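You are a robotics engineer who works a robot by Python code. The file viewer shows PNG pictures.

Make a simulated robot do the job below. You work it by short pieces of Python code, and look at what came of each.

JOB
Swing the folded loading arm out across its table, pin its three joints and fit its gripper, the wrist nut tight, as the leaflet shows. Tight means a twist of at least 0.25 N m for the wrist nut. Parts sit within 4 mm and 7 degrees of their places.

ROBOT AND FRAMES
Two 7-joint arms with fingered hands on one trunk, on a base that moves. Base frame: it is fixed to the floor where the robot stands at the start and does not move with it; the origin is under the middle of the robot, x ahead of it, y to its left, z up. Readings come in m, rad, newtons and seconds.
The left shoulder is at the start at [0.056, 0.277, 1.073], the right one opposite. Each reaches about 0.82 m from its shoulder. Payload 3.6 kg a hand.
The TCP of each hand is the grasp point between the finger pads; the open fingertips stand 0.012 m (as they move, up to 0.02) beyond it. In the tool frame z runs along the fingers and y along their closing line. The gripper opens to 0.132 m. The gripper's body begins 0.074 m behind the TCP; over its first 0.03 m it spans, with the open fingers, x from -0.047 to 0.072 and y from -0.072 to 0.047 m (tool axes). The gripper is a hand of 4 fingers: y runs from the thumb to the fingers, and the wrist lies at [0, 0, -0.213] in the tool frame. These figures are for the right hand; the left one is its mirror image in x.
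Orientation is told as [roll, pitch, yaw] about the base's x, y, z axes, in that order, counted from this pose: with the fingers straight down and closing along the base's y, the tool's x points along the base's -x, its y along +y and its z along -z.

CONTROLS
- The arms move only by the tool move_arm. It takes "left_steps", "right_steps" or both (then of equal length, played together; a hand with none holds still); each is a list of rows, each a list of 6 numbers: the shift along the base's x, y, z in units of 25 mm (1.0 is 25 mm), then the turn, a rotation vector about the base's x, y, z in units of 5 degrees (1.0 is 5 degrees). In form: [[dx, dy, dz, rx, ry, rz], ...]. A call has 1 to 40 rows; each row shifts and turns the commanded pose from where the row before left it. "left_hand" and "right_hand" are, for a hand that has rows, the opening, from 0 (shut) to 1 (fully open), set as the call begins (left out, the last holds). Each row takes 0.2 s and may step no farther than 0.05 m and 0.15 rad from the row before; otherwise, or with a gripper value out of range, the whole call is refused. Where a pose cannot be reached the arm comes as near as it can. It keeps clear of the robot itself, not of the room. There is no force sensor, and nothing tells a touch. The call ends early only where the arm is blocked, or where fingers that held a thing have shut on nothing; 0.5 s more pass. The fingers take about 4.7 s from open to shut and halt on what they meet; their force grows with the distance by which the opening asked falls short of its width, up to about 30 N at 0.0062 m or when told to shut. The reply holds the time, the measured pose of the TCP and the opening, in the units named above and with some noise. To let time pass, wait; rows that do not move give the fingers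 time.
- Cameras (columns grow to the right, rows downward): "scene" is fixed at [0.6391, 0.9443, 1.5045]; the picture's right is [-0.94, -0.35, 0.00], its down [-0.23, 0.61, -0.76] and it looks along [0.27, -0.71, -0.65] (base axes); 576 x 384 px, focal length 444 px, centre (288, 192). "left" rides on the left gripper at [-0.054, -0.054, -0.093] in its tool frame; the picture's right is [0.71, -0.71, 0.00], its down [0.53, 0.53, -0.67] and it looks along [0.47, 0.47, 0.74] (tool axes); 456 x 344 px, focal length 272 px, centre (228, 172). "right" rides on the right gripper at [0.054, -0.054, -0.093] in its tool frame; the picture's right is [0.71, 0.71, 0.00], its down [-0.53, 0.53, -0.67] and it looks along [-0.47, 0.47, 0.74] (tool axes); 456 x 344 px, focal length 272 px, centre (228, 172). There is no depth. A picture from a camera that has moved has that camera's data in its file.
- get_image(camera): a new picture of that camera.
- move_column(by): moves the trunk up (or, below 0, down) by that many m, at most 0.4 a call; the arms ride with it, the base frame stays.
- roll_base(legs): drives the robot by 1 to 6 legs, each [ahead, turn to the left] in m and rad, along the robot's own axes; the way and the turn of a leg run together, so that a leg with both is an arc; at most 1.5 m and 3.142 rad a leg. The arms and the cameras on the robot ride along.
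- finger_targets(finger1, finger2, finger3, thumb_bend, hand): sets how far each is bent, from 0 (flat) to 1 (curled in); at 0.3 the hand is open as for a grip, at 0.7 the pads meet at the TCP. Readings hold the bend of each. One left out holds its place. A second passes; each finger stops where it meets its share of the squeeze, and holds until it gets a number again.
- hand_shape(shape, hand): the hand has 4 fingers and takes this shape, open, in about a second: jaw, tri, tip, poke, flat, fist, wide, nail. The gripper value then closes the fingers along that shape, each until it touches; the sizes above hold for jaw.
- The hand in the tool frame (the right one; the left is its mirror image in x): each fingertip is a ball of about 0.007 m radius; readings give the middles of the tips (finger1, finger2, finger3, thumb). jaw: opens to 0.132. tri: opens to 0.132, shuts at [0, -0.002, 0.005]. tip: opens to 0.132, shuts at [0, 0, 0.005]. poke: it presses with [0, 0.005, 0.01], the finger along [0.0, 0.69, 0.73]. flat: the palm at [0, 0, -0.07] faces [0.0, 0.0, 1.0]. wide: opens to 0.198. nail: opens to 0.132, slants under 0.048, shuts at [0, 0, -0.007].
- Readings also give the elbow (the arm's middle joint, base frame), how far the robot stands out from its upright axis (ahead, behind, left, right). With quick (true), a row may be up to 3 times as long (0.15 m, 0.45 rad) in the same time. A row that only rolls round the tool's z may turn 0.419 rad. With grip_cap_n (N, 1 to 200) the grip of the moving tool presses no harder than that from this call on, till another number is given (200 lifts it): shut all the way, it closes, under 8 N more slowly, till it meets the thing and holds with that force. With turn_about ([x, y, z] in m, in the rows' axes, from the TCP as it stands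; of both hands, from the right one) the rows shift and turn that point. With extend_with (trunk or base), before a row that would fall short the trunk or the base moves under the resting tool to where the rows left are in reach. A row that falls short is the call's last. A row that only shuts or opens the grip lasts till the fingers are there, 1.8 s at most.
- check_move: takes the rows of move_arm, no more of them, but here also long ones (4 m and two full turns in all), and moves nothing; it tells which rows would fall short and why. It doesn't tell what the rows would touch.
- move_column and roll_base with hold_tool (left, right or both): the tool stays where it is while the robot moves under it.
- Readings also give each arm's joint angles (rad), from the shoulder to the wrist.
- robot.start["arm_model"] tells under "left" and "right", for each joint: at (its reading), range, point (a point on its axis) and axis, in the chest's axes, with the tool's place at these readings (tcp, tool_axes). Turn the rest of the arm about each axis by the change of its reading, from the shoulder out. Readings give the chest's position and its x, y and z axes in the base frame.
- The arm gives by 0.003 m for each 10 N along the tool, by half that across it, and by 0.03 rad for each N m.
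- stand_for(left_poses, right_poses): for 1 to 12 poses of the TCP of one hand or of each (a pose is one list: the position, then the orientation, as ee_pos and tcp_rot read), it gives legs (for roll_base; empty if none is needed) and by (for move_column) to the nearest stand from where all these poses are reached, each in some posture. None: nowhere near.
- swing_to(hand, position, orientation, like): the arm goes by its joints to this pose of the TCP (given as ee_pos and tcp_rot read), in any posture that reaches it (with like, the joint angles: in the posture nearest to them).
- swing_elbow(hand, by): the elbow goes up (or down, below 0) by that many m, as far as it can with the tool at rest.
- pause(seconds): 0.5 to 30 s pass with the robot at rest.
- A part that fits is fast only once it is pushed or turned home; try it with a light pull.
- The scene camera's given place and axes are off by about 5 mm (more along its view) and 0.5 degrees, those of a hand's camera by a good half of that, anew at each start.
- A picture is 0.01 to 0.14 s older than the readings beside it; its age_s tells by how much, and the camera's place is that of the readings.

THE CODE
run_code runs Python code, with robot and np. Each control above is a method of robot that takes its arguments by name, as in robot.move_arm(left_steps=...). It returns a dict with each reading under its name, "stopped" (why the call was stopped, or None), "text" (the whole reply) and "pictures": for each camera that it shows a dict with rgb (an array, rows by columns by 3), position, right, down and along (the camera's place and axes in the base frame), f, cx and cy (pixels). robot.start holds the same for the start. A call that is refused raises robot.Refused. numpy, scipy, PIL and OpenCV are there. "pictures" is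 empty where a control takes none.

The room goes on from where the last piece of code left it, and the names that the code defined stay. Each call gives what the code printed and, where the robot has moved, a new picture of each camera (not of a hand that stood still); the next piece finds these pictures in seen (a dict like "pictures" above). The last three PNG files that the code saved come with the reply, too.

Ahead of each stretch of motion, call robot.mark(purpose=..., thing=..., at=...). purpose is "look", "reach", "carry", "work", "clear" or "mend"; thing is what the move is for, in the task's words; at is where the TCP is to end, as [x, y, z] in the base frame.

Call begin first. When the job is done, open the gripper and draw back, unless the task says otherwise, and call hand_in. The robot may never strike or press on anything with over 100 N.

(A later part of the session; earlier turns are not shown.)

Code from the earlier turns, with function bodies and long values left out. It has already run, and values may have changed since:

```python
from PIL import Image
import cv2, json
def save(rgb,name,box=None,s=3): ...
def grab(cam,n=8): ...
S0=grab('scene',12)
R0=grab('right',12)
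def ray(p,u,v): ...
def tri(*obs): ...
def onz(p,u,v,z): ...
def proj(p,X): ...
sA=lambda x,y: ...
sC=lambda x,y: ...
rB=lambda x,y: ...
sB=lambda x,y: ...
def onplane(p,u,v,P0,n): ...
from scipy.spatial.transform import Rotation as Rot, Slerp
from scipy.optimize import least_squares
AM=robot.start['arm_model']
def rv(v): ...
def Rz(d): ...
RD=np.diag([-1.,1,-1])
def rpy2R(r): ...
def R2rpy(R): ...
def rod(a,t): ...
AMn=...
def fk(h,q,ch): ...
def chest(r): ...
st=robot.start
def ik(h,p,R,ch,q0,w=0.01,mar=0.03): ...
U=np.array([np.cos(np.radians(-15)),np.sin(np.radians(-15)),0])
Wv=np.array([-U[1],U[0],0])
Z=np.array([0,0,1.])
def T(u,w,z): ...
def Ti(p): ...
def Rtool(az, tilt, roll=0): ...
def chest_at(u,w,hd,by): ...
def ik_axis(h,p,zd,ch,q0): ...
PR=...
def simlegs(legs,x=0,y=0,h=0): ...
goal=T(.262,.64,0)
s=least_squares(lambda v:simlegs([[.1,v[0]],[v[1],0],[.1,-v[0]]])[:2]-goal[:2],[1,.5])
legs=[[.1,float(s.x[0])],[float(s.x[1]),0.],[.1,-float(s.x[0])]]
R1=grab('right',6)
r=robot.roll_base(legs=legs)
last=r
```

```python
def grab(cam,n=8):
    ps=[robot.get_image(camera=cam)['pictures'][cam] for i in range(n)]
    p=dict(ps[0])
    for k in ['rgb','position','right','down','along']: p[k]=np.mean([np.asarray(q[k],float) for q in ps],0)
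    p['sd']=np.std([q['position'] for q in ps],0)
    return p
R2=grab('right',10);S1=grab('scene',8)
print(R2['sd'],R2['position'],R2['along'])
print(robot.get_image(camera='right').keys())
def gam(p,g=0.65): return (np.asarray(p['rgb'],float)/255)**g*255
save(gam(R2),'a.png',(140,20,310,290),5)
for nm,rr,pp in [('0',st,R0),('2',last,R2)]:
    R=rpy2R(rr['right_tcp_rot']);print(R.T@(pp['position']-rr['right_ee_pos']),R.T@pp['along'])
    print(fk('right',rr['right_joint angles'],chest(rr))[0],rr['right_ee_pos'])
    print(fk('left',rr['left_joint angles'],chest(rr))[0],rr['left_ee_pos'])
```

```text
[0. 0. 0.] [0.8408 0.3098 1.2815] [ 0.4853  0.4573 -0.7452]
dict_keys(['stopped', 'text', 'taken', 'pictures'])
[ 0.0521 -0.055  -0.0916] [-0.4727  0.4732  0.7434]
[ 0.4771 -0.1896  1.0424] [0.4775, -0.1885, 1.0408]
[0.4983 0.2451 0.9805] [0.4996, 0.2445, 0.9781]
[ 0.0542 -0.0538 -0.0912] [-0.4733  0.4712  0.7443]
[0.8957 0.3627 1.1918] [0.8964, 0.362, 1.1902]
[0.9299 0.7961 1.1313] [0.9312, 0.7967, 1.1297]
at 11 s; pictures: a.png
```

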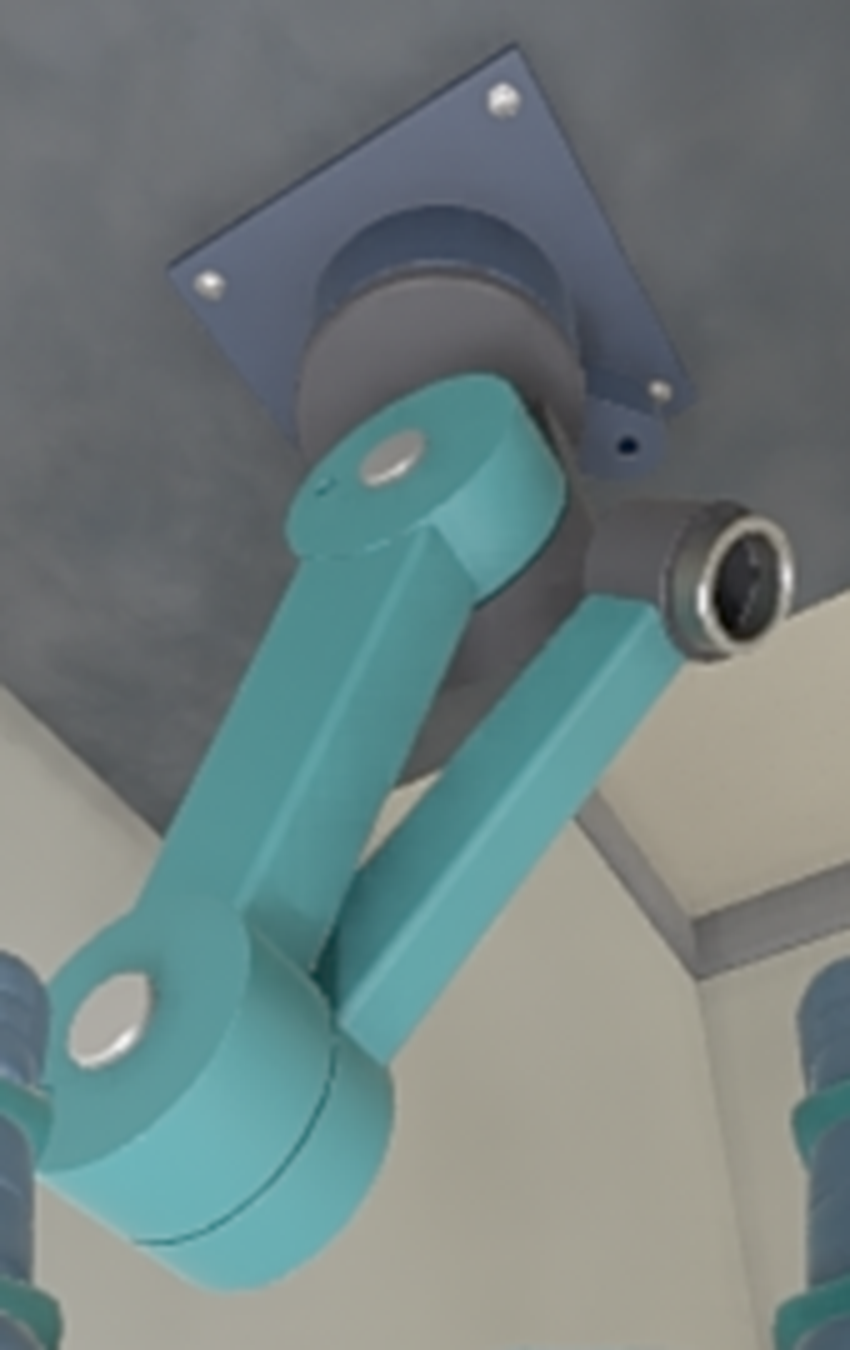

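```python
for p,c in [(S0,'scene'),(S1,'scene'),(R0,'right'),(R1,'right'),(R2,'right')]: p['cam']=c
OBS=[]  # (pic,u,v,name,sigma)
def ob(p,box,s,lst,sig=0.4):
    for n,x,y in lst: OBS.append((p,box[0]+x/s,box[1]+y/s,n,sig))
ob(S0,(125,225),8,[('bolt1',905,573),('bolt2',517,968),('bolt3',125,675),('blug',483,758),('tlug@0',147,484),('scapF@0',303,348),('sholeF@0',222,235),('ring@0',598,263),('pl1',975,566),('pl2',522,1045),('pl3',55,690)])
ob(S0,(80,115),7,[('ecapF@0',178,338),('eholeF@0',225,293)])
ob(S0,(250,35),6,[('pin1',634,953),('pin2',700,885),('pin3',760,820),('stud',841,663),('rc1',658,1066),('rc2',912,779),('rc3',528,1013),('leafL',372,1030),('rbolt1',569,1138)])
ob(S0,(0,0),2.5,[('nut',898,635)])
ob(R0,(60,100),5,[('nut',1090,647),('pin1',824,673),('pin2',757,601),('pin3',682,524),('stud',565,519),('rc1',914,641),('rc2',603,275),('leafL',683,648),('bolt1',1016,916),('rc4',467,337),('rbolt2',534,203)])
ob(R1,(0,0),2.5,[('nut',677,467),('pin1',563,465),('pin2',535,429),('pin3',504,392),('stud',459,376),('rc1',602,457),('rc2',476,283),('rc4',418,309),('leafL',502,472),('bolt1',646,608),('bolt4',563,635),('rbolt2',445,258)],0.6)
ob(R2,(140,20),5,[('bolt1',503,99),('bolt4',209,284),('bolt2',660,390),('blug',628,445),('scapB@0',392,457),('sholeB@0',325,487),('ecapB@0',110,1020),('ring@0',746,584),('pl1',516,49),('pl4',167,270)])
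# parameters: value, prior sigma
PAR=dict(cx=(1.0304,1),cy=(.4917,1),yaw=(-15,5),zt=(.719,.01),zb=(.721,.01),hb=(.0715,.01),hp=(.085,.01),rl=(.08,.02),al=(120,10),zl=(.775,.03),tl=(.014,.004),alt=(-135,3),
 zs=(.87,.05),dF=(.037,.01),dB=(.04,.01),dE=(.037,.01),cap=(.002,.001),L1=(.22,.05),L2=(.21,.05),hr=(.025,.01),dr=(.02,.01),rs=(.032,.01),asF=(135,30),asB=(90,40),re=(.032,.01),aeF=(90,5),aeB=(30,40))
PAR.update({'t0':(163,20),'s0':(112,20),'e0':(-150,30)})
CAMP={c:np.zeros(6) for c in ['scene','right','left']}
CSIG={'scene':np.r_[.004,.004,.007,[np.radians(.4)]*3],'right':np.r_[.002,.002,.003,[np.radians(.25)]*3],'left':np.r_[.002,.002,.003,[np.radians(.25)]*3]}
PV={k:v[0] for k,v in PAR.items()};FREE={}
STATE={'0':('t0','s0','e0')}
def cor(p,cp=None):
    c=(cp or CAMP)[p['cam']];B=np.stack([p['right'],p['down'],p['along']],1)
    u_,_,v_=np.linalg.svd(B);B=u_@v_
    q=dict(p);q['position']=p['position']+B@c[:3];B=B@rv(c[3:]);q['right'],q['down'],q['along']=B.T;return q
def armpts(V,t,s,e):
    C=np.array([V['cx'],V['cy'],0]);f=Rz(t)[:,0];n=-Rz(t)[:,1]
    d=lambda a:f*np.cos(np.radians(a))+Z*np.sin(np.radians(a))
    S=C+Z*V['zs'];E=S+V['L1']*d(s);Wr=E+V['L2']*d(s+e)
    return dict(C=C,f=f,n=n,S=S,E=E,W=Wr+n*V['dr'],up=d(s+e+90),fa=d(s+e),ua=d(s),tlug=C+Rz(t+V['alt'])[:,0]*V['rl']+Z*(V['zl']+V['tl']),scapF=S+n*(V['dF']+V['cap']),scapB=S-n*(V['dB']+V['cap']),
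      sholeF=S+n*V['dF']+V['rs']*d(V['asF']),sholeB=S-n*V['dB']+V['rs']*d(s+V['asB']),ecapF=E+n*(V['dE']+V['cap']),ecapB=E-n*(V['dB']+V['cap']),
      eholeF=E+n*V['dE']+V['re']*d(s+e+V['aeF']),eholeB=E-n*V['dB']+V['re']*d(s+V['aeB']),ring=Wr+n*V['dr']+V['hr']*d(s+e+90))
def modelpts(V):
    C=np.array([V['cx'],V['cy'],0]);R=Rz(V['yaw']);o={}
    for i,(a,b) in enumerate([(-1,-1),(-1,1),(1,1),(1,-1)]):
        o[f'bolt{i+1}']=C+R@[a*V['hb'],b*V['hb'],V['zb']];o[f'pl{i+1}']=C+R@[a*V['hp'],b*V['hp'],V['zt']]
    o['blug']=C+Rz(V['al'])[:,0]*V['rl']+Z*V['zl']
    for k,ns in STATE.items():
        for a,b in armpts(V,*[V[n] for n in ns]).items(): o[a+'@'+k]=b
    return o
def ba(show=1.0):
    mp=modelpts(PV)
    for n in set(o[3] for o in OBS):
        if n not in mp and n not in FREE:
            l=[o[:3] for o in OBS if o[3]==n]
            if len(l)>1: FREE[n]=tri(*l)[0]
    ks=list(PAR);fs=list(FREE);cs=list(CAMP)
    use=[o for o in OBS if o[3] in mp or o[3] in FREE]
    x0=np.r_[[PV.get(k,PAR[k][0]) for k in ks],np.concatenate([FREE[f] for f in fs]),np.concatenate([CAMP[c] for c in cs])]
    def un(x):
        V=dict(zip(ks,x));i=len(ks);F={f:x[i+3*j:i+3*j+3] for j,f in enumerate(fs)};i+=3*len(fs)
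        return V,F,{c:x[i+6*j:i+6*j+6] for j,c in enumerate(cs)}
    def f(x):
        V,F,cp=un(x);m=modelpts(V);m.update(F);cache={};r=[]
        for p,u,v,n,sg in use:
            if id(p) not in cache: cache[id(p)]=cor(p,cp)
            r.append((proj(cache[id(p)],m[n])-[u,v])/sg)
        return np.r_[np.concatenate(r),[(V[k]-PAR[k][0])/PAR[k][1] for k in ks],np.concatenate([cp[c]/CSIG[c] for c in cs])]
    s=least_squares(f,x0,x_scale='jac',loss='soft_l1',f_scale=2,max_nfev=30)
    V,F,cp=un(s.x);PV.update(V);FREE.update(F);CAMP.update(cp)
    sd=np.sqrt(np.diag(np.linalg.pinv(s.jac.T@s.jac)))
    print(' '.join(f"{k}={V[k]:.4f}({sd[i]:.4f})" for i,k in enumerate(ks)))
    for c in cs: print(c,CAMP[c][:3]*1000,np.degrees(CAMP[c][3:]))
    res=s.fun[:2*len(use)].reshape(-1,2)
    print('rms',np.sqrt((res**2).mean()),[(o[0]['cam'],o[3],np.round(r*o[4],1).tolist()) for o,r in zip(use,res) if np.linalg.norm(r*o[4])>show])
ba()
for k,v in FREE.items(): print(k,v,Ti(v))
```

```text
cx=1.0281(0.0026) cy=0.4861(0.0025) yaw=-15.3486(0.1726) zt=0.7200(0.0033) zb=0.7223(0.0032) hb=0.0708(0.0004) hp=0.0836(0.0004) rl=0.0797(0.0007) al=119.5195(0.5019) zl=0.7795(0.0032) tl=0.0159(0.0028) alt=-135.5258(1.6763) zs=0.8705(0.0029) dF=0.0372(0.0014) dB=0.0285(0.0012) dE=0.0401(0.0020) cap=0.0021(0.0008) L1=0.2194(0.0016) L2=0.2098(0.0015) hr=0.0266(0.0089) dr=0.0241(0.0020) rs=0.0312(0.0009) asF=138.4361(6.5801) asB=87.3181(2.7678) re=0.0307(0.0027) aeF=88.4175(2.7181) aeB=30.0000(40.0000) t0=164.5680(0.9753) s0=109.8611(0.5759) e0=-155.1742(2.4542)
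scene [0.223  0.3061 9.9041] [0.0998 0.1932 0.2043]
right [ 0.3841  0.4287 -0.3161] [-0.0274  0.0198 -0.359 ]
left [0. 0. 0.] [0. 0. 0.]
rms 0.37746070357878825 []
rc1 [0.7552 0.1364 0.763 ] [0.6941 0.3272 0.763 ]
pin2 [0.7609 0.0467 0.7873] [0.7229 0.242  0.7873]
rbolt2 [ 0.7124 -0.1152  0.7212] [0.7179 0.0731 0.7212]
rc4 [ 0.743  -0.1118  0.769 ] [0.7466 0.0843 0.769 ]
leafL [0.8848 0.1064 0.7163] [0.8271 0.3318 0.7163]
pin1 [0.7762 0.1003 0.7877] [0.7238 0.2978 0.7877]
rc2 [ 0.6907 -0.0928  0.7633] [0.6911 0.0891 0.7633]
pin3 [ 0.7465 -0.0059  0.788 ] [0.7226 0.1875 0.788 ]
stud [ 0.729  -0.0666  0.8349] [0.7214 0.1244 0.8349]
nut [0.7282 0.2359 0.7282] [0.6423 0.4164 0.7282]
at 11 s; pictures: none, as the robot has not moved
```

```python
def circ(c,ax,r,n=48):
    ax=ax/np.linalg.norm(ax);a=np.cross(ax,[.3,.5,.81]);a/=np.linalg.norm(a);b=np.cross(ax,a)
    t=np.linspace(0,2*np.pi,n+1)[:,None];return c+r*(np.cos(t)*a+np.sin(t)*b)
def over(p,curves,name,box=None,s=4,g=0.7,raw=False):
    im=Image.fromarray(np.clip(gam(p,g),0,255).astype(np.uint8));box=box or (0,0,im.width,im.height)
    im=im.crop(box);im=np.array(im.resize((int(im.width*s),int(im.height*s)),Image.BICUBIC));q=cor(p)
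    for c in curves:
        c=np.atleast_2d(c)
        if ((c-q['position'])@q['along']).min()<0.01: continue
        uv=(proj(q,c)-box[:2])*s-0.5
        if len(c)==1: cv2.drawMarker(im,tuple(int(round(x)) for x in uv[0]),(255,255,0),cv2.MARKER_CROSS,9,1)
        else: cv2.polylines(im,[np.round(uv*8).astype(np.int32)],False,(255,255,0),1,cv2.LINE_AA,3)
    if name: Image.fromarray(im).save(name)
    return im
A=armpts(PV,PV['t0'],PV['s0'],PV['e0'])
cv=[circ(A['ring'],A['up'],.0175),circ(A['W']+A['up']*.02,A['up'],.022),circ(A['W']-A['up']*.02,A['up'],.022),circ(A['E']+A['n']*PV['dE'],A['n'],.044),circ(A['E']-A['n']*PV['dB'],A['n'],.044),circ(A['S']+A['n']*PV['dF'],A['n'],.044),circ(A['S']-A['n']*PV['dB'],A['n'],.044)]
for a in(-1,1):
    for b in(-1,1): cv.append(np.array([A['W']-A['fa']*l+A['n']*.012*a+A['up']*.016*b for l in(.02,.17)]))
over(S1,cv,'a.png',(80,115,220,295),6);over(R2,cv,'b.png',(140,80,310,290),5)
def pose(h,r=None):
    r=r or last;return np.array(r[h+'_ee_pos']),rpy2R(r[h+'_tcp_rot'])
def torows(p,R,path):
    rows=[]
    for a,B in path:
        rows.append([float(x) for x in np.r_[(a-p)/.025,np.degrees(Rot.from_matrix(B@R.T).as_rotvec())/5]]);p,R=a,B
    return rows
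def ringpose(t,s,e,roll,h=0.008):
    A=armpts(PV,t,s,e);z=-A['up'];y=A['n'];x=np.cross(y,z)
    return A['W']+A['up']*h,np.stack([x,y,z],1)@Rz(roll)
for roll in [45,-45,135,-135]:
    path=[ringpose(PV['t0'],PV['s0'],PV['e0'],roll,.08)]+[ringpose(PV['t0']+d,PV['s0'],PV['e0'],roll) for d in range(0,91,15)]
    print(roll,robot.check_move(right_steps=torows(*pose('right'),path))['text'])
    q=np.array(last['right_joint angles'])
    for i in [0,1,4,7]:
        q,e=ik('right',*path[i],chest(last),q);print('   ',q.round(2),round(e,3))
```

```text
45 every row is in reach
right fingertips at the last pose, as now bent (base frame): [[0.925, 0.4, 0.895], [0.944, 0.469, 0.968], [1.043, 0.442, 0.968], [1.024, 0.372, 0.895]]
    [ 1.24  0.24 -1.22  1.73  0.45 -1.87  0.95] 0.0
    [ 1.2   0.25 -1.27  1.53  0.4  -1.65  0.9 ] 0.0
    [ 1.17  0.8  -1.38  1.9   0.57 -0.9   0.34] 0.0
    [ 1.65  0.78 -2.16  1.34  0.14  0.51  0.64] 0.0
-45 every row is in reach
right fingertips at the last pose, as now bent (base frame): [[1.024, 0.373, 0.895], [0.925, 0.4, 0.895], [0.944, 0.469, 0.968], [1.043, 0.442, 0.968]]
    [ 1.51  0.3  -1.49  1.73  0.75 -1.69 -0.35] 0.0
    [ 1.44  0.29 -1.56  1.53  0.67 -1.51 -0.43] 0.0
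    [ 1.46  0.8  -1.75  1.9   0.51 -0.74 -0.89] 0.0
    [ 1.65  0.78 -2.16  1.35  0.14  0.51 -0.93] 0.0
135 every row is in reach
right fingertips at the last pose, as now bent (base frame): [[0.944, 0.469, 0.968], [1.043, 0.442, 0.968], [1.023, 0.373, 0.895], [0.925, 0.4, 0.895]]
    [ 0.99  0.1  -0.97  1.72  0.1  -1.96  2.19] 0.0
    [ 0.96  0.13 -0.99  1.52  0.09 -1.72  2.18] 0.0
    [ 0.85  0.67 -0.97  1.89  0.56 -1.09  1.55] 0.0
    [ 0.83  0.63 -0.62  1.34  1.52 -1.15 -0.05] 0.0
-135 every row is in reach
right fingertips at the last pose, as now bent (base frame): [[1.043, 0.442, 0.968], [1.023, 0.373, 0.895], [0.925, 0.4, 0.895], [0.944, 0.47, 0.968]]
    [ 1.72  0.3  -1.7   1.73  0.93 -1.52 -1.77] 0.0
    [ 1.63  0.27 -1.78  1.53  0.84 -1.36 -1.85] 0.0
    [ 1.63  0.75 -1.96  1.89  0.43 -0.66 -2.22] 0.0
    [ 1.64  0.79 -2.14  1.35  0.1   0.51 -2.48] 0.0
at 11 s; pictures: scene, a.png, b.png
```

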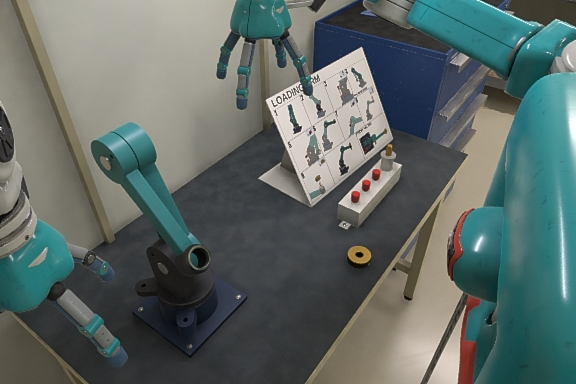

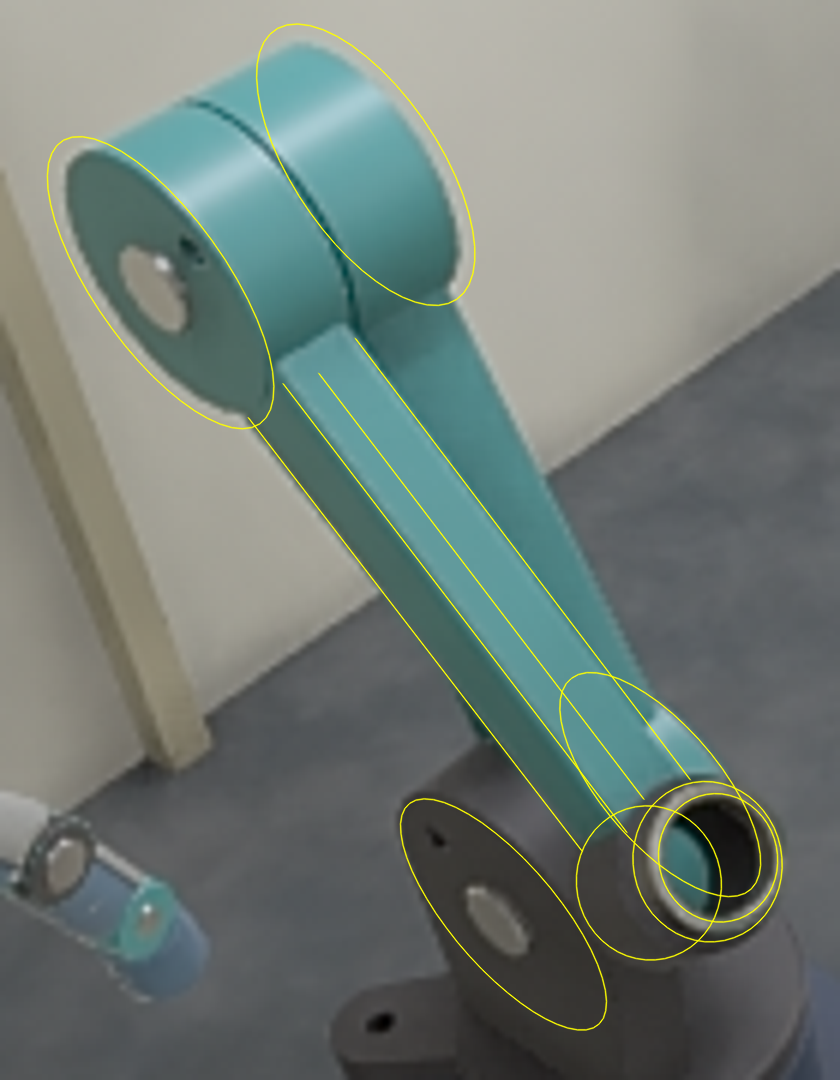

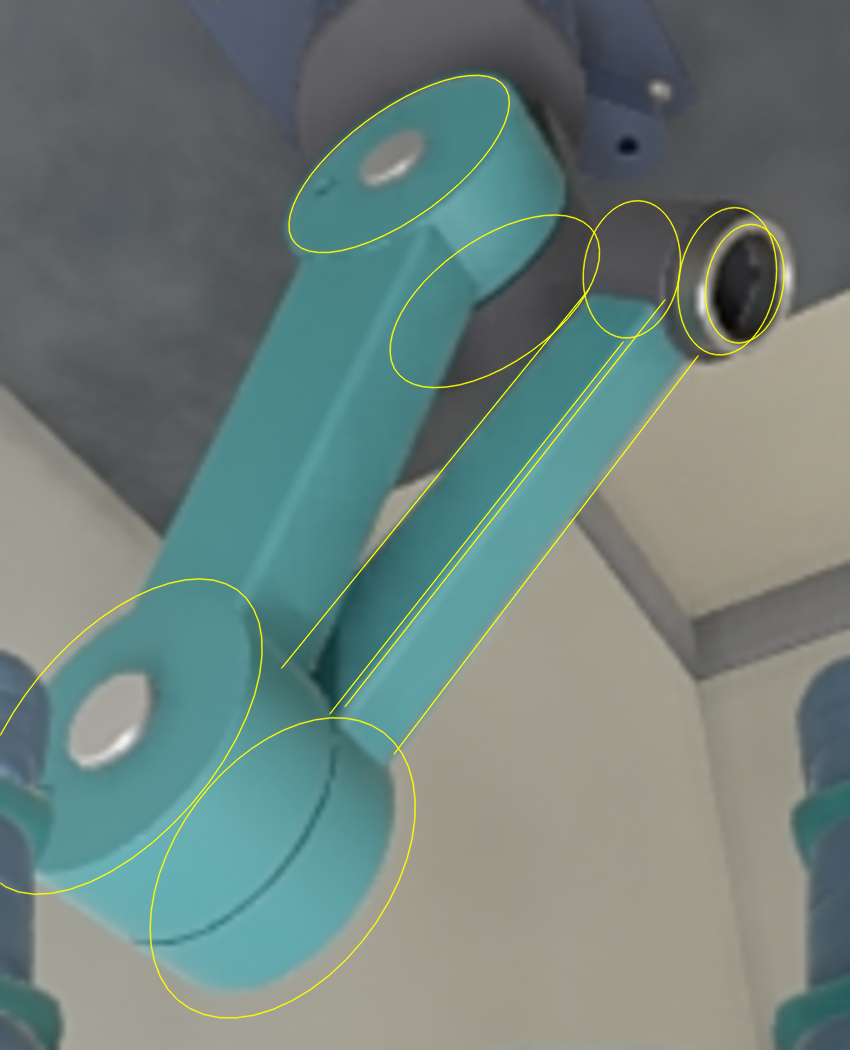

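```python
LOG=[]
def plan(h,wps,v=0.03,w=0.12,start=None,n=None,blend=0.0):
    p,R=start or pose(h);P=[p]+[np.asarray(a) for a,_ in wps];Rs=[R]+[B for _,B in wps]
    c=np.r_[0,np.cumsum([max(np.linalg.norm(P[i+1]-P[i])/v,Rot.from_matrix(Rs[i+1]@Rs[i].T).magnitude()/w,1e-6) for i in range(len(wps))])]
    L=c[-1];n=n or int(np.ceil(L))+(2 if L>2 else 1 if L>1 else 0)
    vel=np.minimum(1,np.minimum(np.arange(n)+.7,np.arange(n)[::-1]+.7)/2.4);s=np.cumsum(vel)/vel.sum()*L
    sl=Slerp(c,Rot.from_matrix(Rs));P=np.array(P);out=[]
    for x in s:
        x=min(x,L);b=min(blend,x,L-x);xs=np.clip(np.linspace(x-b,x+b,9),0,L)
        out.append((np.array([np.interp(xs,c,P[:,k]).mean() for k in range(3)]),sl(xs).mean().as_matrix()))
    return out
def rep(r,hs=('right',)):
    print('t',r['time'],'stopped:',r['stopped'])
    for h in hs:
        print(h,'T',Ti(r[h+'_ee_pos']),'rot',r[h+'_tcp_rot'],'w',r[h+'_gripper_width'],'bend',r[h+'_bend'],'q',r[h+'_joint angles'],'\n  tips',r[h+'_fingertips'],'elbowT',Ti(r[h+'_elbow']),'chest',r['chest position'])
def upd(r,hs=('right',),quiet=False):
    global last
    last=r;LOG.append(r)
    if not quiet or r['stopped']: rep(r,hs)
    return r
def run(h,path,hand=None,start=None,quiet=False,**kw):
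    rows=torows(*(start or pose(h)),path)
    for i in range(0,len(rows),40):
        a={h+'_steps':rows[i:i+40]}
        if hand is not None and i==0: a[h+'_hand']=float(hand)
        r=upd(robot.move_arm(**a,**kw),(h,),quiet)
        if r['stopped']: break
    p,R=pose(h)
    if not quiet: print('  err mm',Ti(p-path[-1][0])*1000,'deg',Ti(np.degrees(Rot.from_matrix(R@path[-1][1].T).as_rotvec())))
    return r
def chk(h,path,start=None): return robot.check_move(**{h+'_steps':torows(*(start or pose(h)),path)})['text']
def mark(pu,th,at): robot.mark(purpose=pu,thing=th,at=[float(x) for x in at])
tg=ringpose(PV['t0'],PV['s0'],PV['e0'],45,.075)
path=plan('right',[tg]);print(len(path),chk('right',path))
mark('reach','loading arm (wrist ring)',ringpose(PV['t0'],PV['s0'],PV['e0'],45)[0])
r=run('right',path,0.7)
def grab(cam,n=6):
    ps=[robot.get_image(camera=cam)['pictures'][cam] for i in range(n)]
    p=dict(ps[-1]);p['rgb']=np.mean([np.asarray(q['rgb'],float) for q in ps],0);p['cam']=cam;p['rd']=last
    return p
R3=grab('right');save(gam(R3),'a.png',None,3)
```

```text
13 every row is in reach
right fingertips at the last pose, as now bent (base frame): [[0.894, 0.601, 0.942], [0.963, 0.582, 1.014], [0.936, 0.484, 1.015], [0.867, 0.502, 0.942]]
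t 14.6 stopped: None
right T [0.7404 0.76   0.9832] rot [0.617, -0.528, -1.224] w 0.091 bend [0.42, 0.42, 0.42, 0.43] q [1.433, 0.298, -1.41, 1.726, 0.668, -1.749, 1.134] 
  tips [[0.0534, 0.0002, 0.0047], [-0.0001, 0.0533, 0.005], [-0.053, 0.0002, 0.0053], [-0.0005, -0.0531, 0.005]] elbowT [0.6665 0.4885 1.1735] chest [0.4259, 0.5677, 1.2048]
  err mm [-0.7463 -0.6237  2.7181] deg [-0.1617  0.1072  0.0809]
at 15 s; pictures: scene, right, a.png
```

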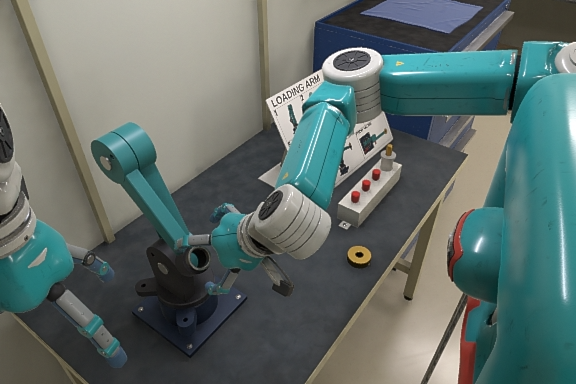

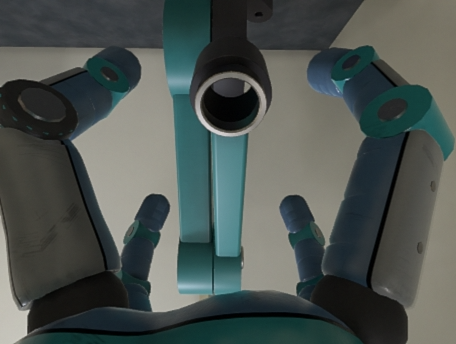

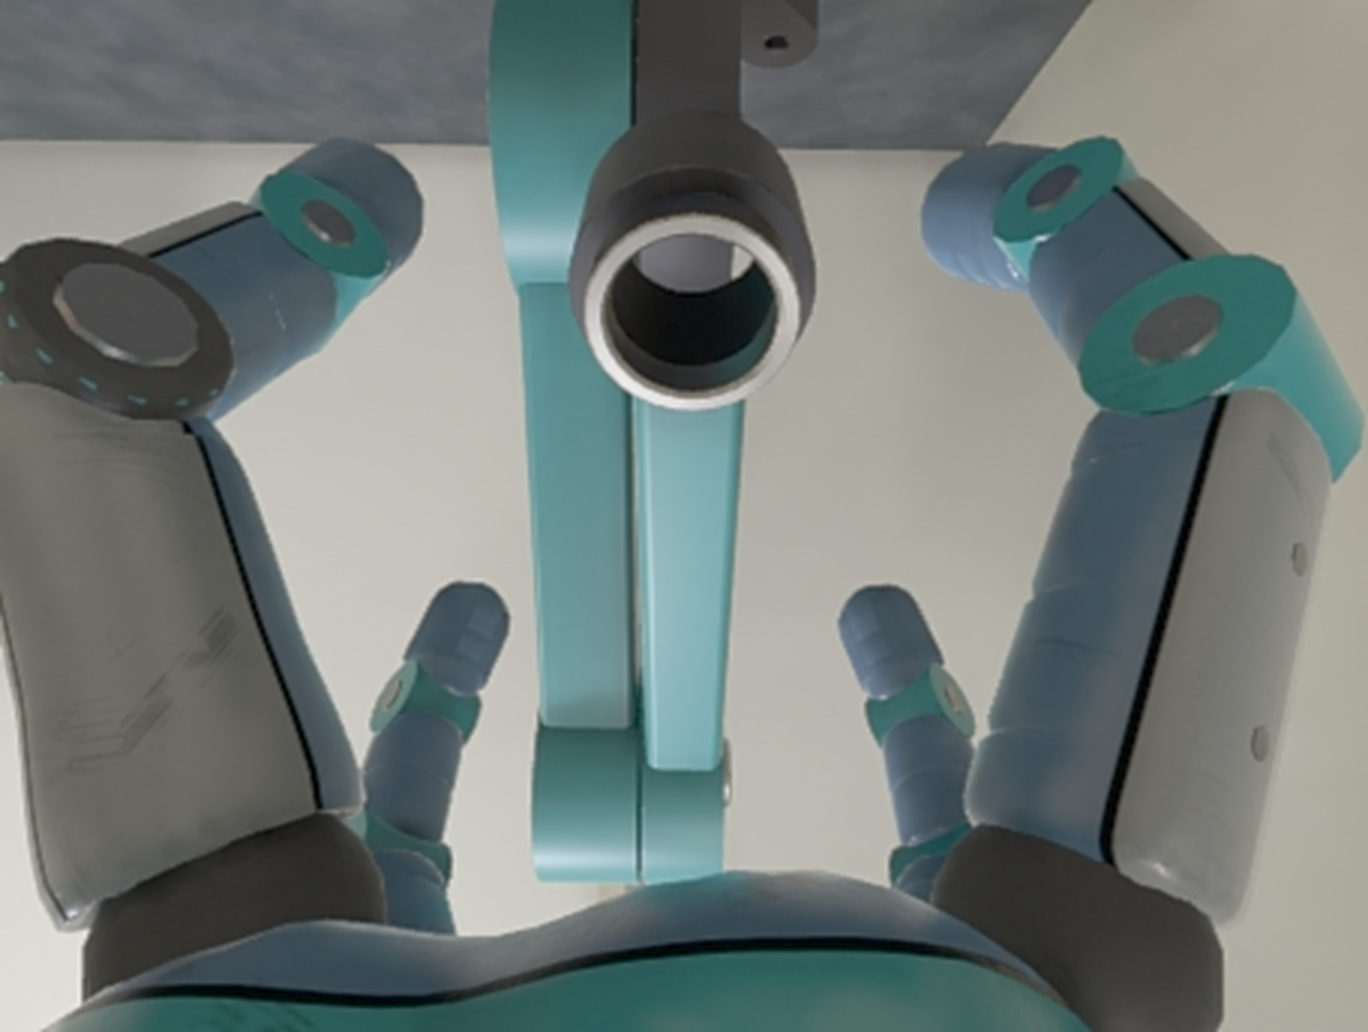

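```python
from scipy.ndimage import map_coordinates, gaussian_filter1d
def camB(p):
    B=np.stack([p['right'],p['down'],p['along']],1);a,_,b=np.linalg.svd(B);return a@b
for rr in [st]+LOG:
    for h in ['left','right']:
        if h in rr['pictures']:
            pp=rr['pictures'][h];R=rpy2R(rr[h+'_tcp_rot']);print(h,R.T@(pp['position']-rr[h+'_ee_pos']),(R.T@camB(pp)).T.ravel())
R=rpy2R(last['right_tcp_rot']);print(R.T@(R3['position']-last['right_ee_pos']),R3['position'],last['pictures']['right']['position'] if 'right' in last['pictures'] else None)
def edges(p,uv,rad=2.5,sign=0,minG=4,ch=None):
    # uv: polyline in px; returns the sub-pixel edge near each vertex
    im=np.asarray(p['rgb'],float);t=np.gradient(uv,axis=0);t/=np.linalg.norm(t,axis=1)[:,None];nr=np.c_[t[:,1],-t[:,0]]
    s=np.arange(-rad-1,rad+1.01,.1);out=[]
    for a,n in zip(uv,nr):
        xy=a+s[:,None]*n-.5
        if xy.min()<0 or xy[:,0].max()>im.shape[1]-1 or xy[:,1].max()>im.shape[0]-1: continue
        pr=np.stack([map_coordinates(im[...,k],[xy[:,1],xy[:,0]],order=1) for k in range(3)],1)
        g=gaussian_filter1d(pr,5,axis=0,order=1)*10
        m=np.linalg.norm(g,axis=1) if sign==0 else sign*g.sum(1)/1.7
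        m=m[10:-10];i=m.argmax()
        if 0<i<len(m)-1 and m[i]>minG: out.append(a+s[10+i]*n)
    return np.array(out)
def sil(c,r,o,n=48):
    d=c-o;L=np.linalg.norm(d);return circ(o+d*(1-r*r/L/L),d,r*np.sqrt(1-r*r/L/L),n)
p,R=pose('right')
cv=[sil(p+R@np.array(t),.007,cor(R3)['position']) for t in last['right_fingertips']]
cv+=[circ(A['ring'],A['up'],.02),A['tlug'],A['ecapF'],circ(A['E']+A['n']*PV['dE'],A['n'],.04),circ(A['E']-A['n']*PV['dB'],A['n'],.04),circ(A['S']+A['n']*PV['dF'],A['n'],.045),circ(A['S']-A['n']*PV['dB'],A['n'],.045)]
over(R3,cv,'a.png',None,3);
```

```text
left [-0.055  -0.0538 -0.0931] [ 0.7072 -0.707  -0.0016  0.5253  0.527  -0.6681  0.4732  0.4716  0.7441]
right [ 0.0521 -0.055  -0.0916] [ 0.7075  0.7067  0.0001 -0.5253  0.526  -0.6689 -0.4728  0.4732  0.7434]
[ 0.0541 -0.0548 -0.0914] [0.7969 0.5736 0.9929] None
at 15 s; pictures: a.png
```

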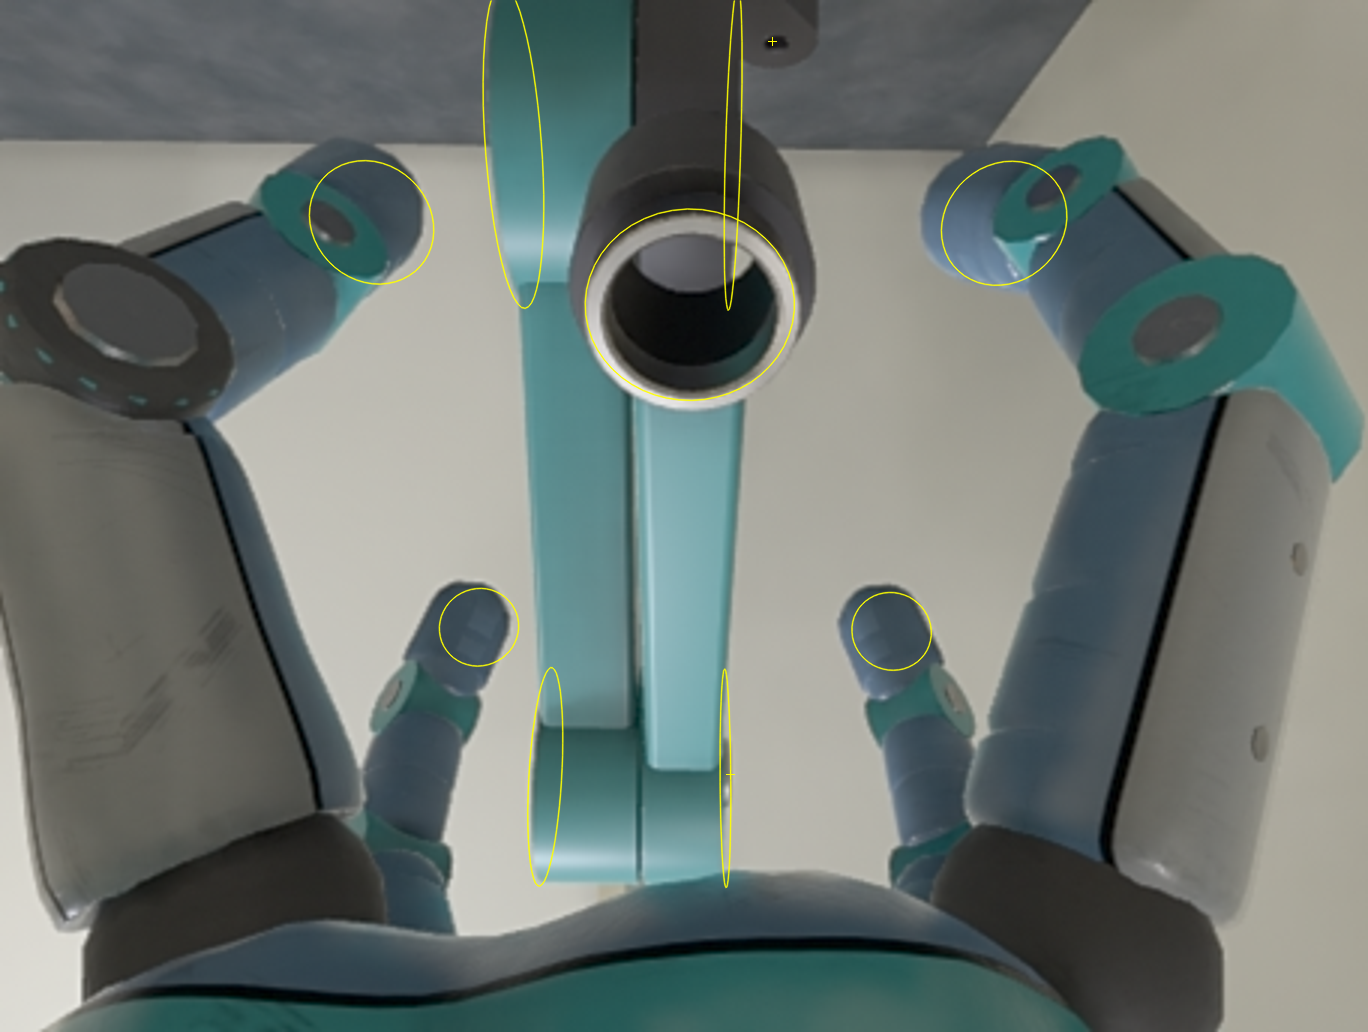

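```python
s2=np.sqrt(.5);ca=.7440;sa=np.sqrt(1-ca*ca)
MNT={'right':(np.array([.054,-.054,-.0925]),np.array([[s2,s2,0],[-ca*s2,ca*s2,-sa],[-sa*s2,sa*s2,ca]]).T),
     'left':(np.array([-.054,-.054,-.0925]),np.array([[s2,-s2,0],[ca*s2,ca*s2,-sa],[sa*s2,sa*s2,ca]]).T)}
def tool(p):
    t,B=MNT[p['cam']];R=camB(p)@B.T;return p['position']-R@t,R
def cpose(h):
    p=dict(robot.get_image(camera=h)['pictures'][h]);p['cam']=h;return tool(p)
CUR=[] # (pic, pts, fn(V,m,q)->polyline, sigma, label)
def pdist(pts,uv):
    a=uv[:-1];d=uv[1:]-a;L=(d*d).sum(1)+1e-12;w=pts[:,None]-a[None]
    t=np.clip((w*d).sum(2)/L,0,1);e=w-t[...,None]*d;D=(e*e).sum(2);i=D.argmin(1);k=np.arange(len(pts))
    return np.sqrt(D[k,i])*np.sign(w[k,i,0]*d[i,1]-w[k,i,1]*d[i,0])
def allm():
    m=modelpts(PV);m.update(FREE);return m
def addpar(**k):
    for a,b in k.items(): PAR[a]=b;PV[a]=b[0]
def addcur(p,fn,label,shift=(0,0),keep=None,rad=2.5,sign=0,sig=None,minG=4):
    uv=proj(cor(p),fn(PV,allm(),cor(p)))+shift;pts=edges(p,uv,rad,sign,minG)
    if keep is not None and len(pts): pts=pts[keep(pts)]
    CUR[:]=[c for c in CUR if not(c[0] is p and c[4]==label)]
    if len(pts)>2: CUR.append((p,pts,fn,sig or .3*np.sqrt(len(pts)/3),label))
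    return pts
def ba(show=1.0,pr=None):
    mp=modelpts(PV)
    for n in set(o[3] for o in OBS):
        if n not in mp and n not in FREE:
            l=[o[:3] for o in OBS if o[3]==n]
            if len(l)>1: FREE[n]=tri(*l)[0]
    ks=list(PAR);fs=list(FREE);cs=list(CAMP)
    use=[o for o in OBS if o[3] in mp or o[3] in FREE]
    x0=np.r_[[PV.get(k,PAR[k][0]) for k in ks],np.concatenate([FREE[f] for f in fs]),np.concatenate([CAMP[c] for c in cs])]
    def un(x):
        V=dict(zip(ks,x));i=len(ks);F={f:x[i+3*j:i+3*j+3] for j,f in enumerate(fs)};i+=3*len(fs)
        return V,F,{c:x[i+6*j:i+6*j+6] for j,c in enumerate(cs)}
    def f(x):
        V,F,cp=un(x);m=modelpts(V);m.update(F);cache={};r=[]
        def Q(p):
            if id(p) not in cache: cache[id(p)]=cor(p,cp)
            return cache[id(p)]
        for p,u,v,n,sg in use: r.append((proj(Q(p),m[n])-[u,v])/sg)
        for p,pts,fn,sg,_ in CUR: r.append(pdist(pts,proj(Q(p),fn(V,m,Q(p))))/sg)
        return np.r_[np.concatenate(r),[(V[k]-PAR[k][0])/PAR[k][1] for k in ks],np.concatenate([cp[c]/CSIG[c] for c in cs])]
    s=least_squares(f,x0,x_scale='jac',loss='soft_l1',f_scale=1.5,max_nfev=12)
    V,F,cp=un(s.x);PV.update(V);FREE.update(F);CAMP.update(cp)
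    sd=np.sqrt(np.diag(np.linalg.pinv(s.jac.T@s.jac)))
    print(' '.join(f"{k}={V[k]:.4f}({sd[i]:.4f})" for i,k in enumerate(ks) if pr is None or k in pr))
    for c in cs: print(c,CAMP[c][:3]*1000,np.degrees(CAMP[c][3:]))
    res=s.fun[:2*len(use)].reshape(-1,2)
    print('rms',np.sqrt((res**2).mean()),[(o[0]['cam'],o[3],np.round(r*o[4],1).tolist()) for o,r in zip(use,res) if np.linalg.norm(r*o[4])>show])
    i=2*len(use);o=[]
    for p,pts,fn,sg,l in CUR: o.append(f"{l}:{np.sqrt((s.fun[i:i+len(pts)]**2).mean())*sg:.2f}");i+=len(pts)
    print(' '.join(o))
def showcur(p,name,box=None,s=3,extra=[],g=.7):
    im=over(p,[c[2](PV,allm(),cor(p)) for c in CUR if c[0] is p]+extra,None,box,s,g);b=box or (0,0)
    for c in CUR:
        if c[0] is p:
            for a in c[1]: cv2.circle(im,tuple(int(round(x)) for x in (a-b[:2])*s-.5),1,(255,0,0),-1)
    Image.fromarray(im).save(name)
addpar(rr=(.0205,.003),rtip=(.007,.0005),ztip=(0,.001))
def addtips(p,shifts=None,which=range(4)):
    tp,R=tool(p);tips=np.array(p['rd'][p['cam']+'_fingertips'])
    for i in which:
        c=tp+R@tips[i];c2=proj(cor(p),c);ra=tips[i]*[1,1,0];ra/=np.linalg.norm(ra)
        d=proj(cor(p),c+R@(np.array([0,0,.002])-ra*.002))-c2;d/=np.linalg.norm(d);sh=np.array(shifts[i]) if shifts else np.zeros(2)
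        addcur(p,lambda V,m,q,c=c,R=R:sil(c+R[:,2]*V['ztip'],V['rtip'],q['position']),f'tip{i}',sh,lambda P,c2=c2+sh,d=d:((P-c2)@d)/np.linalg.norm(P-c2,axis=1)>.2)
addtips(R3,[(-6.5,-5),(-4,-2.3),(-3,-2),(-3.5,-6)])
addcur(R3,lambda V,m,q:circ(m['ring@0'],m['up@0'],V['rr']),'ring',(.7,2),sign=0,rad=2)
ob(R3,(0,0),3,[('tlug@0',777,42),('ecapF@0',729,772)],.6)
ba();showcur(R3,'a.png')
```

```text
cx=1.0258(0.0012) cy=0.4874(0.0009) yaw=-15.3518(0.1758) zt=0.7186(0.0020) zb=0.7206(0.0019) hb=0.0709(0.0003) hp=0.0838(0.0004) rl=0.0797(0.0007) al=119.4026(0.5009) zl=0.7789(0.0020) tl=0.0198(0.0020) alt=-133.3697(1.0247) zs=0.8708(0.0020) dF=0.0381(0.0013) dB=0.0286(0.0011) dE=0.0402(0.0015) cap=0.0019(0.0007) L1=0.2194(0.0015) L2=0.2078(0.0011) hr=0.0300(0.0050) dr=0.0257(0.0016) rs=0.0316(0.0009) asF=137.1870(6.0391) asB=87.8852(2.6162) re=0.0308(0.0027) aeF=89.3121(2.0266) aeB=30.0000(40.0000) t0=164.9032(0.7921) s0=110.3341(0.3622) e0=-155.6689(1.4084) rr=0.0201(0.0002) rtip=0.0077(0.0002) ztip=-0.0025(0.0015)
scene [-1.544  -2.6603  7.1477] [-0.1435  0.377  -0.0146]
right [ 1.3657  2.6712 -0.5077] [ 0.2927  0.1496 -0.243 ]
left [0. 0. 0.] [0. 0. 0.]
rms 0.6373595200179794 [('right', 'ring@0', [0.6, 1.5])]
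tip0:2.91 tip1:0.53 tip2:0.59 tip3:0.56 ring:0.24
at 15 s; pictures: a.png
```

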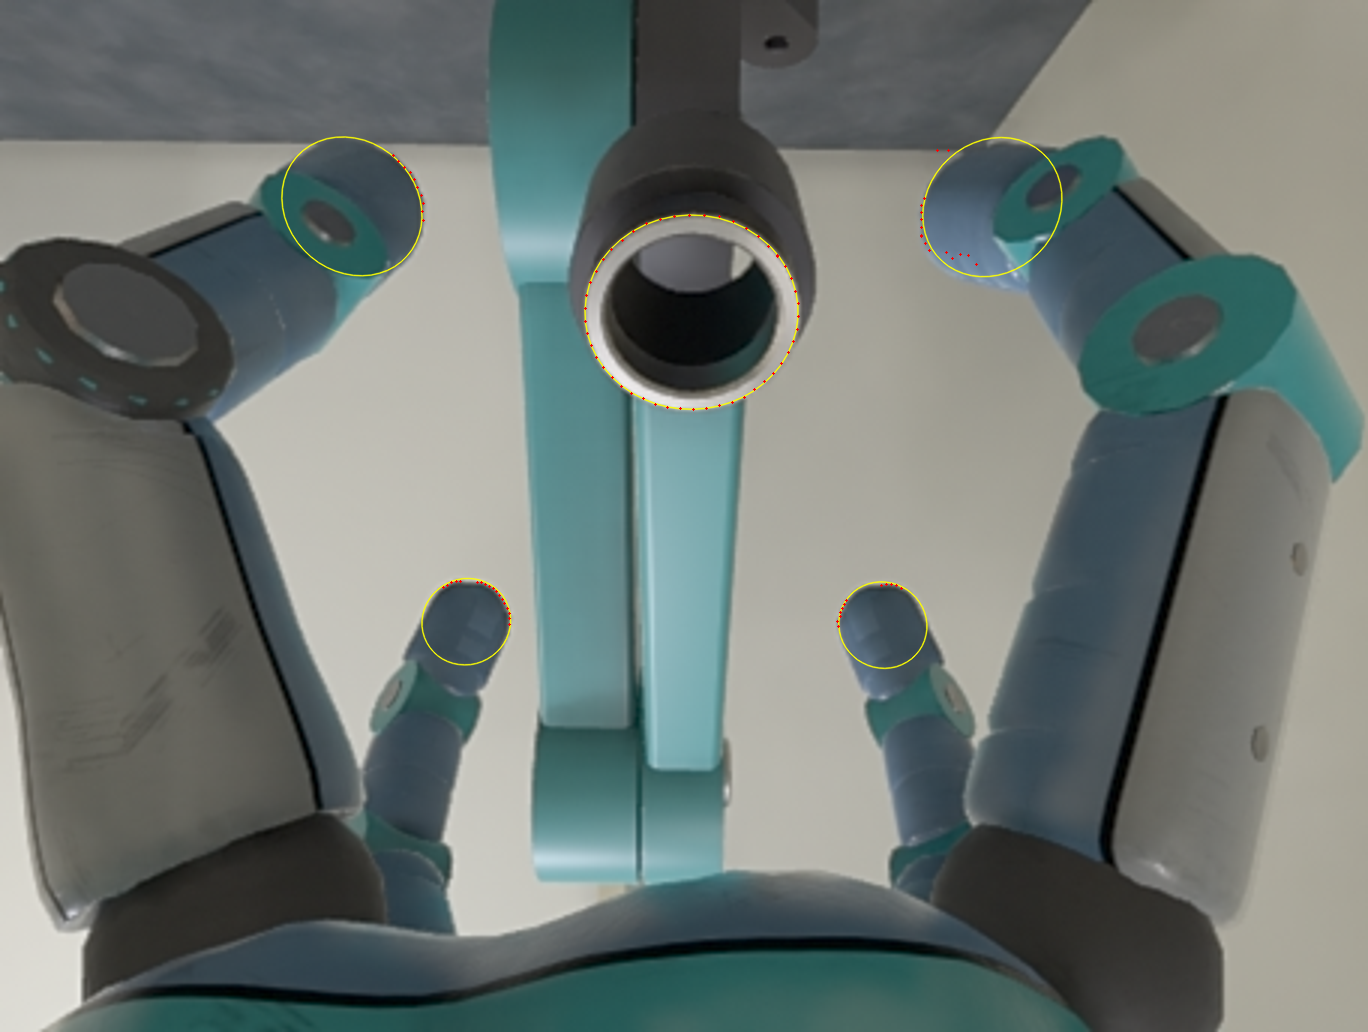

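```python
CUR[:]=[c for c in CUR if c[4]!='tip0']
rpose=pose
def pose(h,r=None): return cpose(h) if r is None else rpose(h,r)
print(pose('right')[0],rpose('right')[0])
tg=ringpose(PV['t0'],PV['s0'],PV['e0'],45,.011)
r=run('right',plan('right',[tg],v=.018))
r=upd(robot.move_arm(right_steps=[[0]*6]*2,right_hand=0.0,grip_cap_n=22))
R4=grab('right');save(gam(R4),'a.png',None,2.5)
```

```text
[0.912  0.5418 0.9818] [0.9119 0.5425 0.9832]
t 16.7 stopped: None
right T [0.7855 0.7617 0.9376] rot [0.625, -0.527, -1.227] w 0.091 bend [0.42, 0.42, 0.42, 0.43] q [1.37, 0.284, -1.463, 1.541, 0.588, -1.576, 1.07] 
  tips [[0.0534, 0.0002, 0.0047], [-0.0001, 0.0533, 0.005], [-0.053, 0.0002, 0.0053], [-0.0005, -0.0531, 0.005]] elbowT [0.6585 0.481  1.1522] chest [0.4259, 0.5676, 1.2048]
  err mm [-1.0148 -0.3057  0.4405] deg [-0.0261 -0.273  -0.339 ]
t 19.5 stopped: None
right T [0.7859 0.7618 0.9373] rot [0.623, -0.527, -1.227] w 0.045 bend [0.57, 0.58, 0.59, 0.56] q [1.37, 0.284, -1.463, 1.541, 0.59, -1.574, 1.068] 
  tips [[0.0291, -0.0002, 0.0046], [0.0, 0.0272, 0.0049], [-0.0265, 0.0003, 0.0045], [-0.0001, -0.0297, 0.0052]] elbowT [0.6585 0.481  1.1522] chest [0.4261, 0.5676, 1.2048]
at 20 s; pictures: scene, right, a.png
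```

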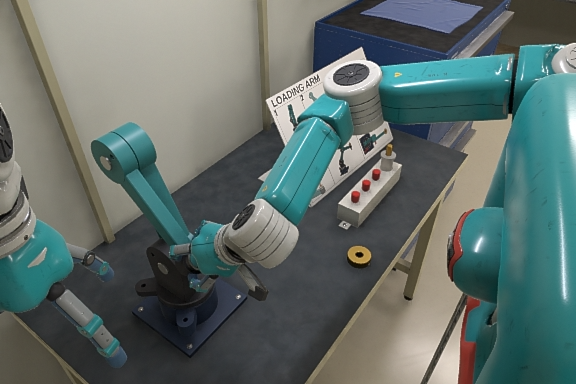

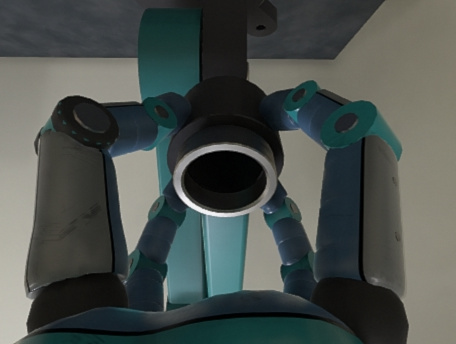

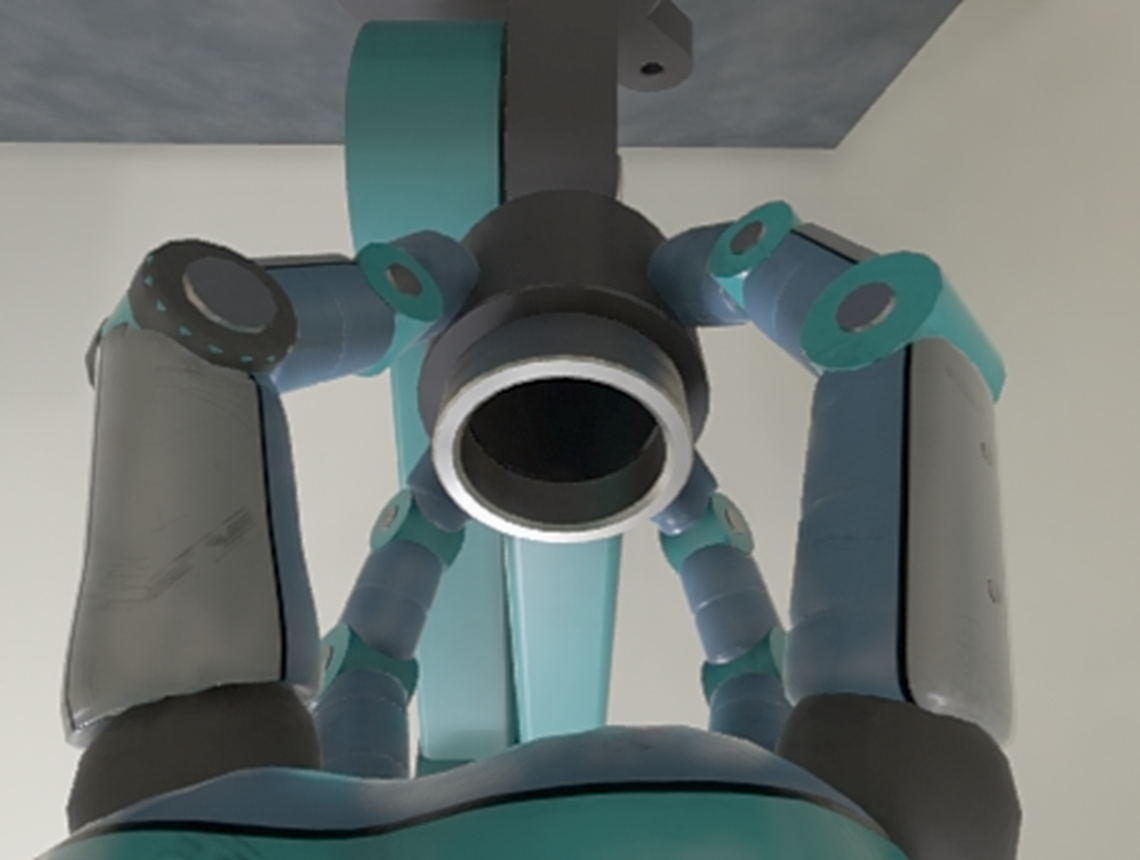

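```python
G0=pose('right')
def arc(G,c,ax,a0,a1,n):
    vel=np.minimum(1,np.minimum(np.arange(n)+.7,np.arange(n)[::-1]+.7)/2.4);s=a0+np.cumsum(vel)/vel.sum()*(a1-a0)
    return [(c+rv(ax*np.radians(a))@(G[0]-c),rv(ax*np.radians(a))@G[1]) for a in s]
Cc=np.array([PV['cx'],PV['cy'],0])
mark('work','loading arm (turret)',arc(G0,Cc,Z,0,90,3)[-1][0])
path=arc(G0,Cc,Z,0,20,7)
r=run('right',path,start=G0);cmd=path[-1]
R5=grab('right');S5=grab('scene');save(gam(R5),'a.png',None,2.5);save(gam(S5,.55),'b.png',(100,200,280,365),6)
```

```text
t 21.3 stopped: None
right T [0.7841 0.7373 0.9388] rot [0.625, -0.52, -0.884] w 0.0451 bend [0.57, 0.58, 0.59, 0.56] q [1.351, 0.529, -1.522, 1.806, 0.531, -1.314, 0.901] 
  tips [[0.0291, -0.0002, 0.0046], [0.0, 0.0272, 0.0049], [-0.0265, 0.0003, 0.0045], [0.0, -0.0278, 0.0051]] elbowT [0.6744 0.4088 1.1698] chest [0.4275, 0.5677, 1.2062]
  err mm [1.0035 2.303  1.1853] deg [ 0.3684  0.3414 -0.2066]
at 21 s; pictures: scene, right, a.png, b.png
```

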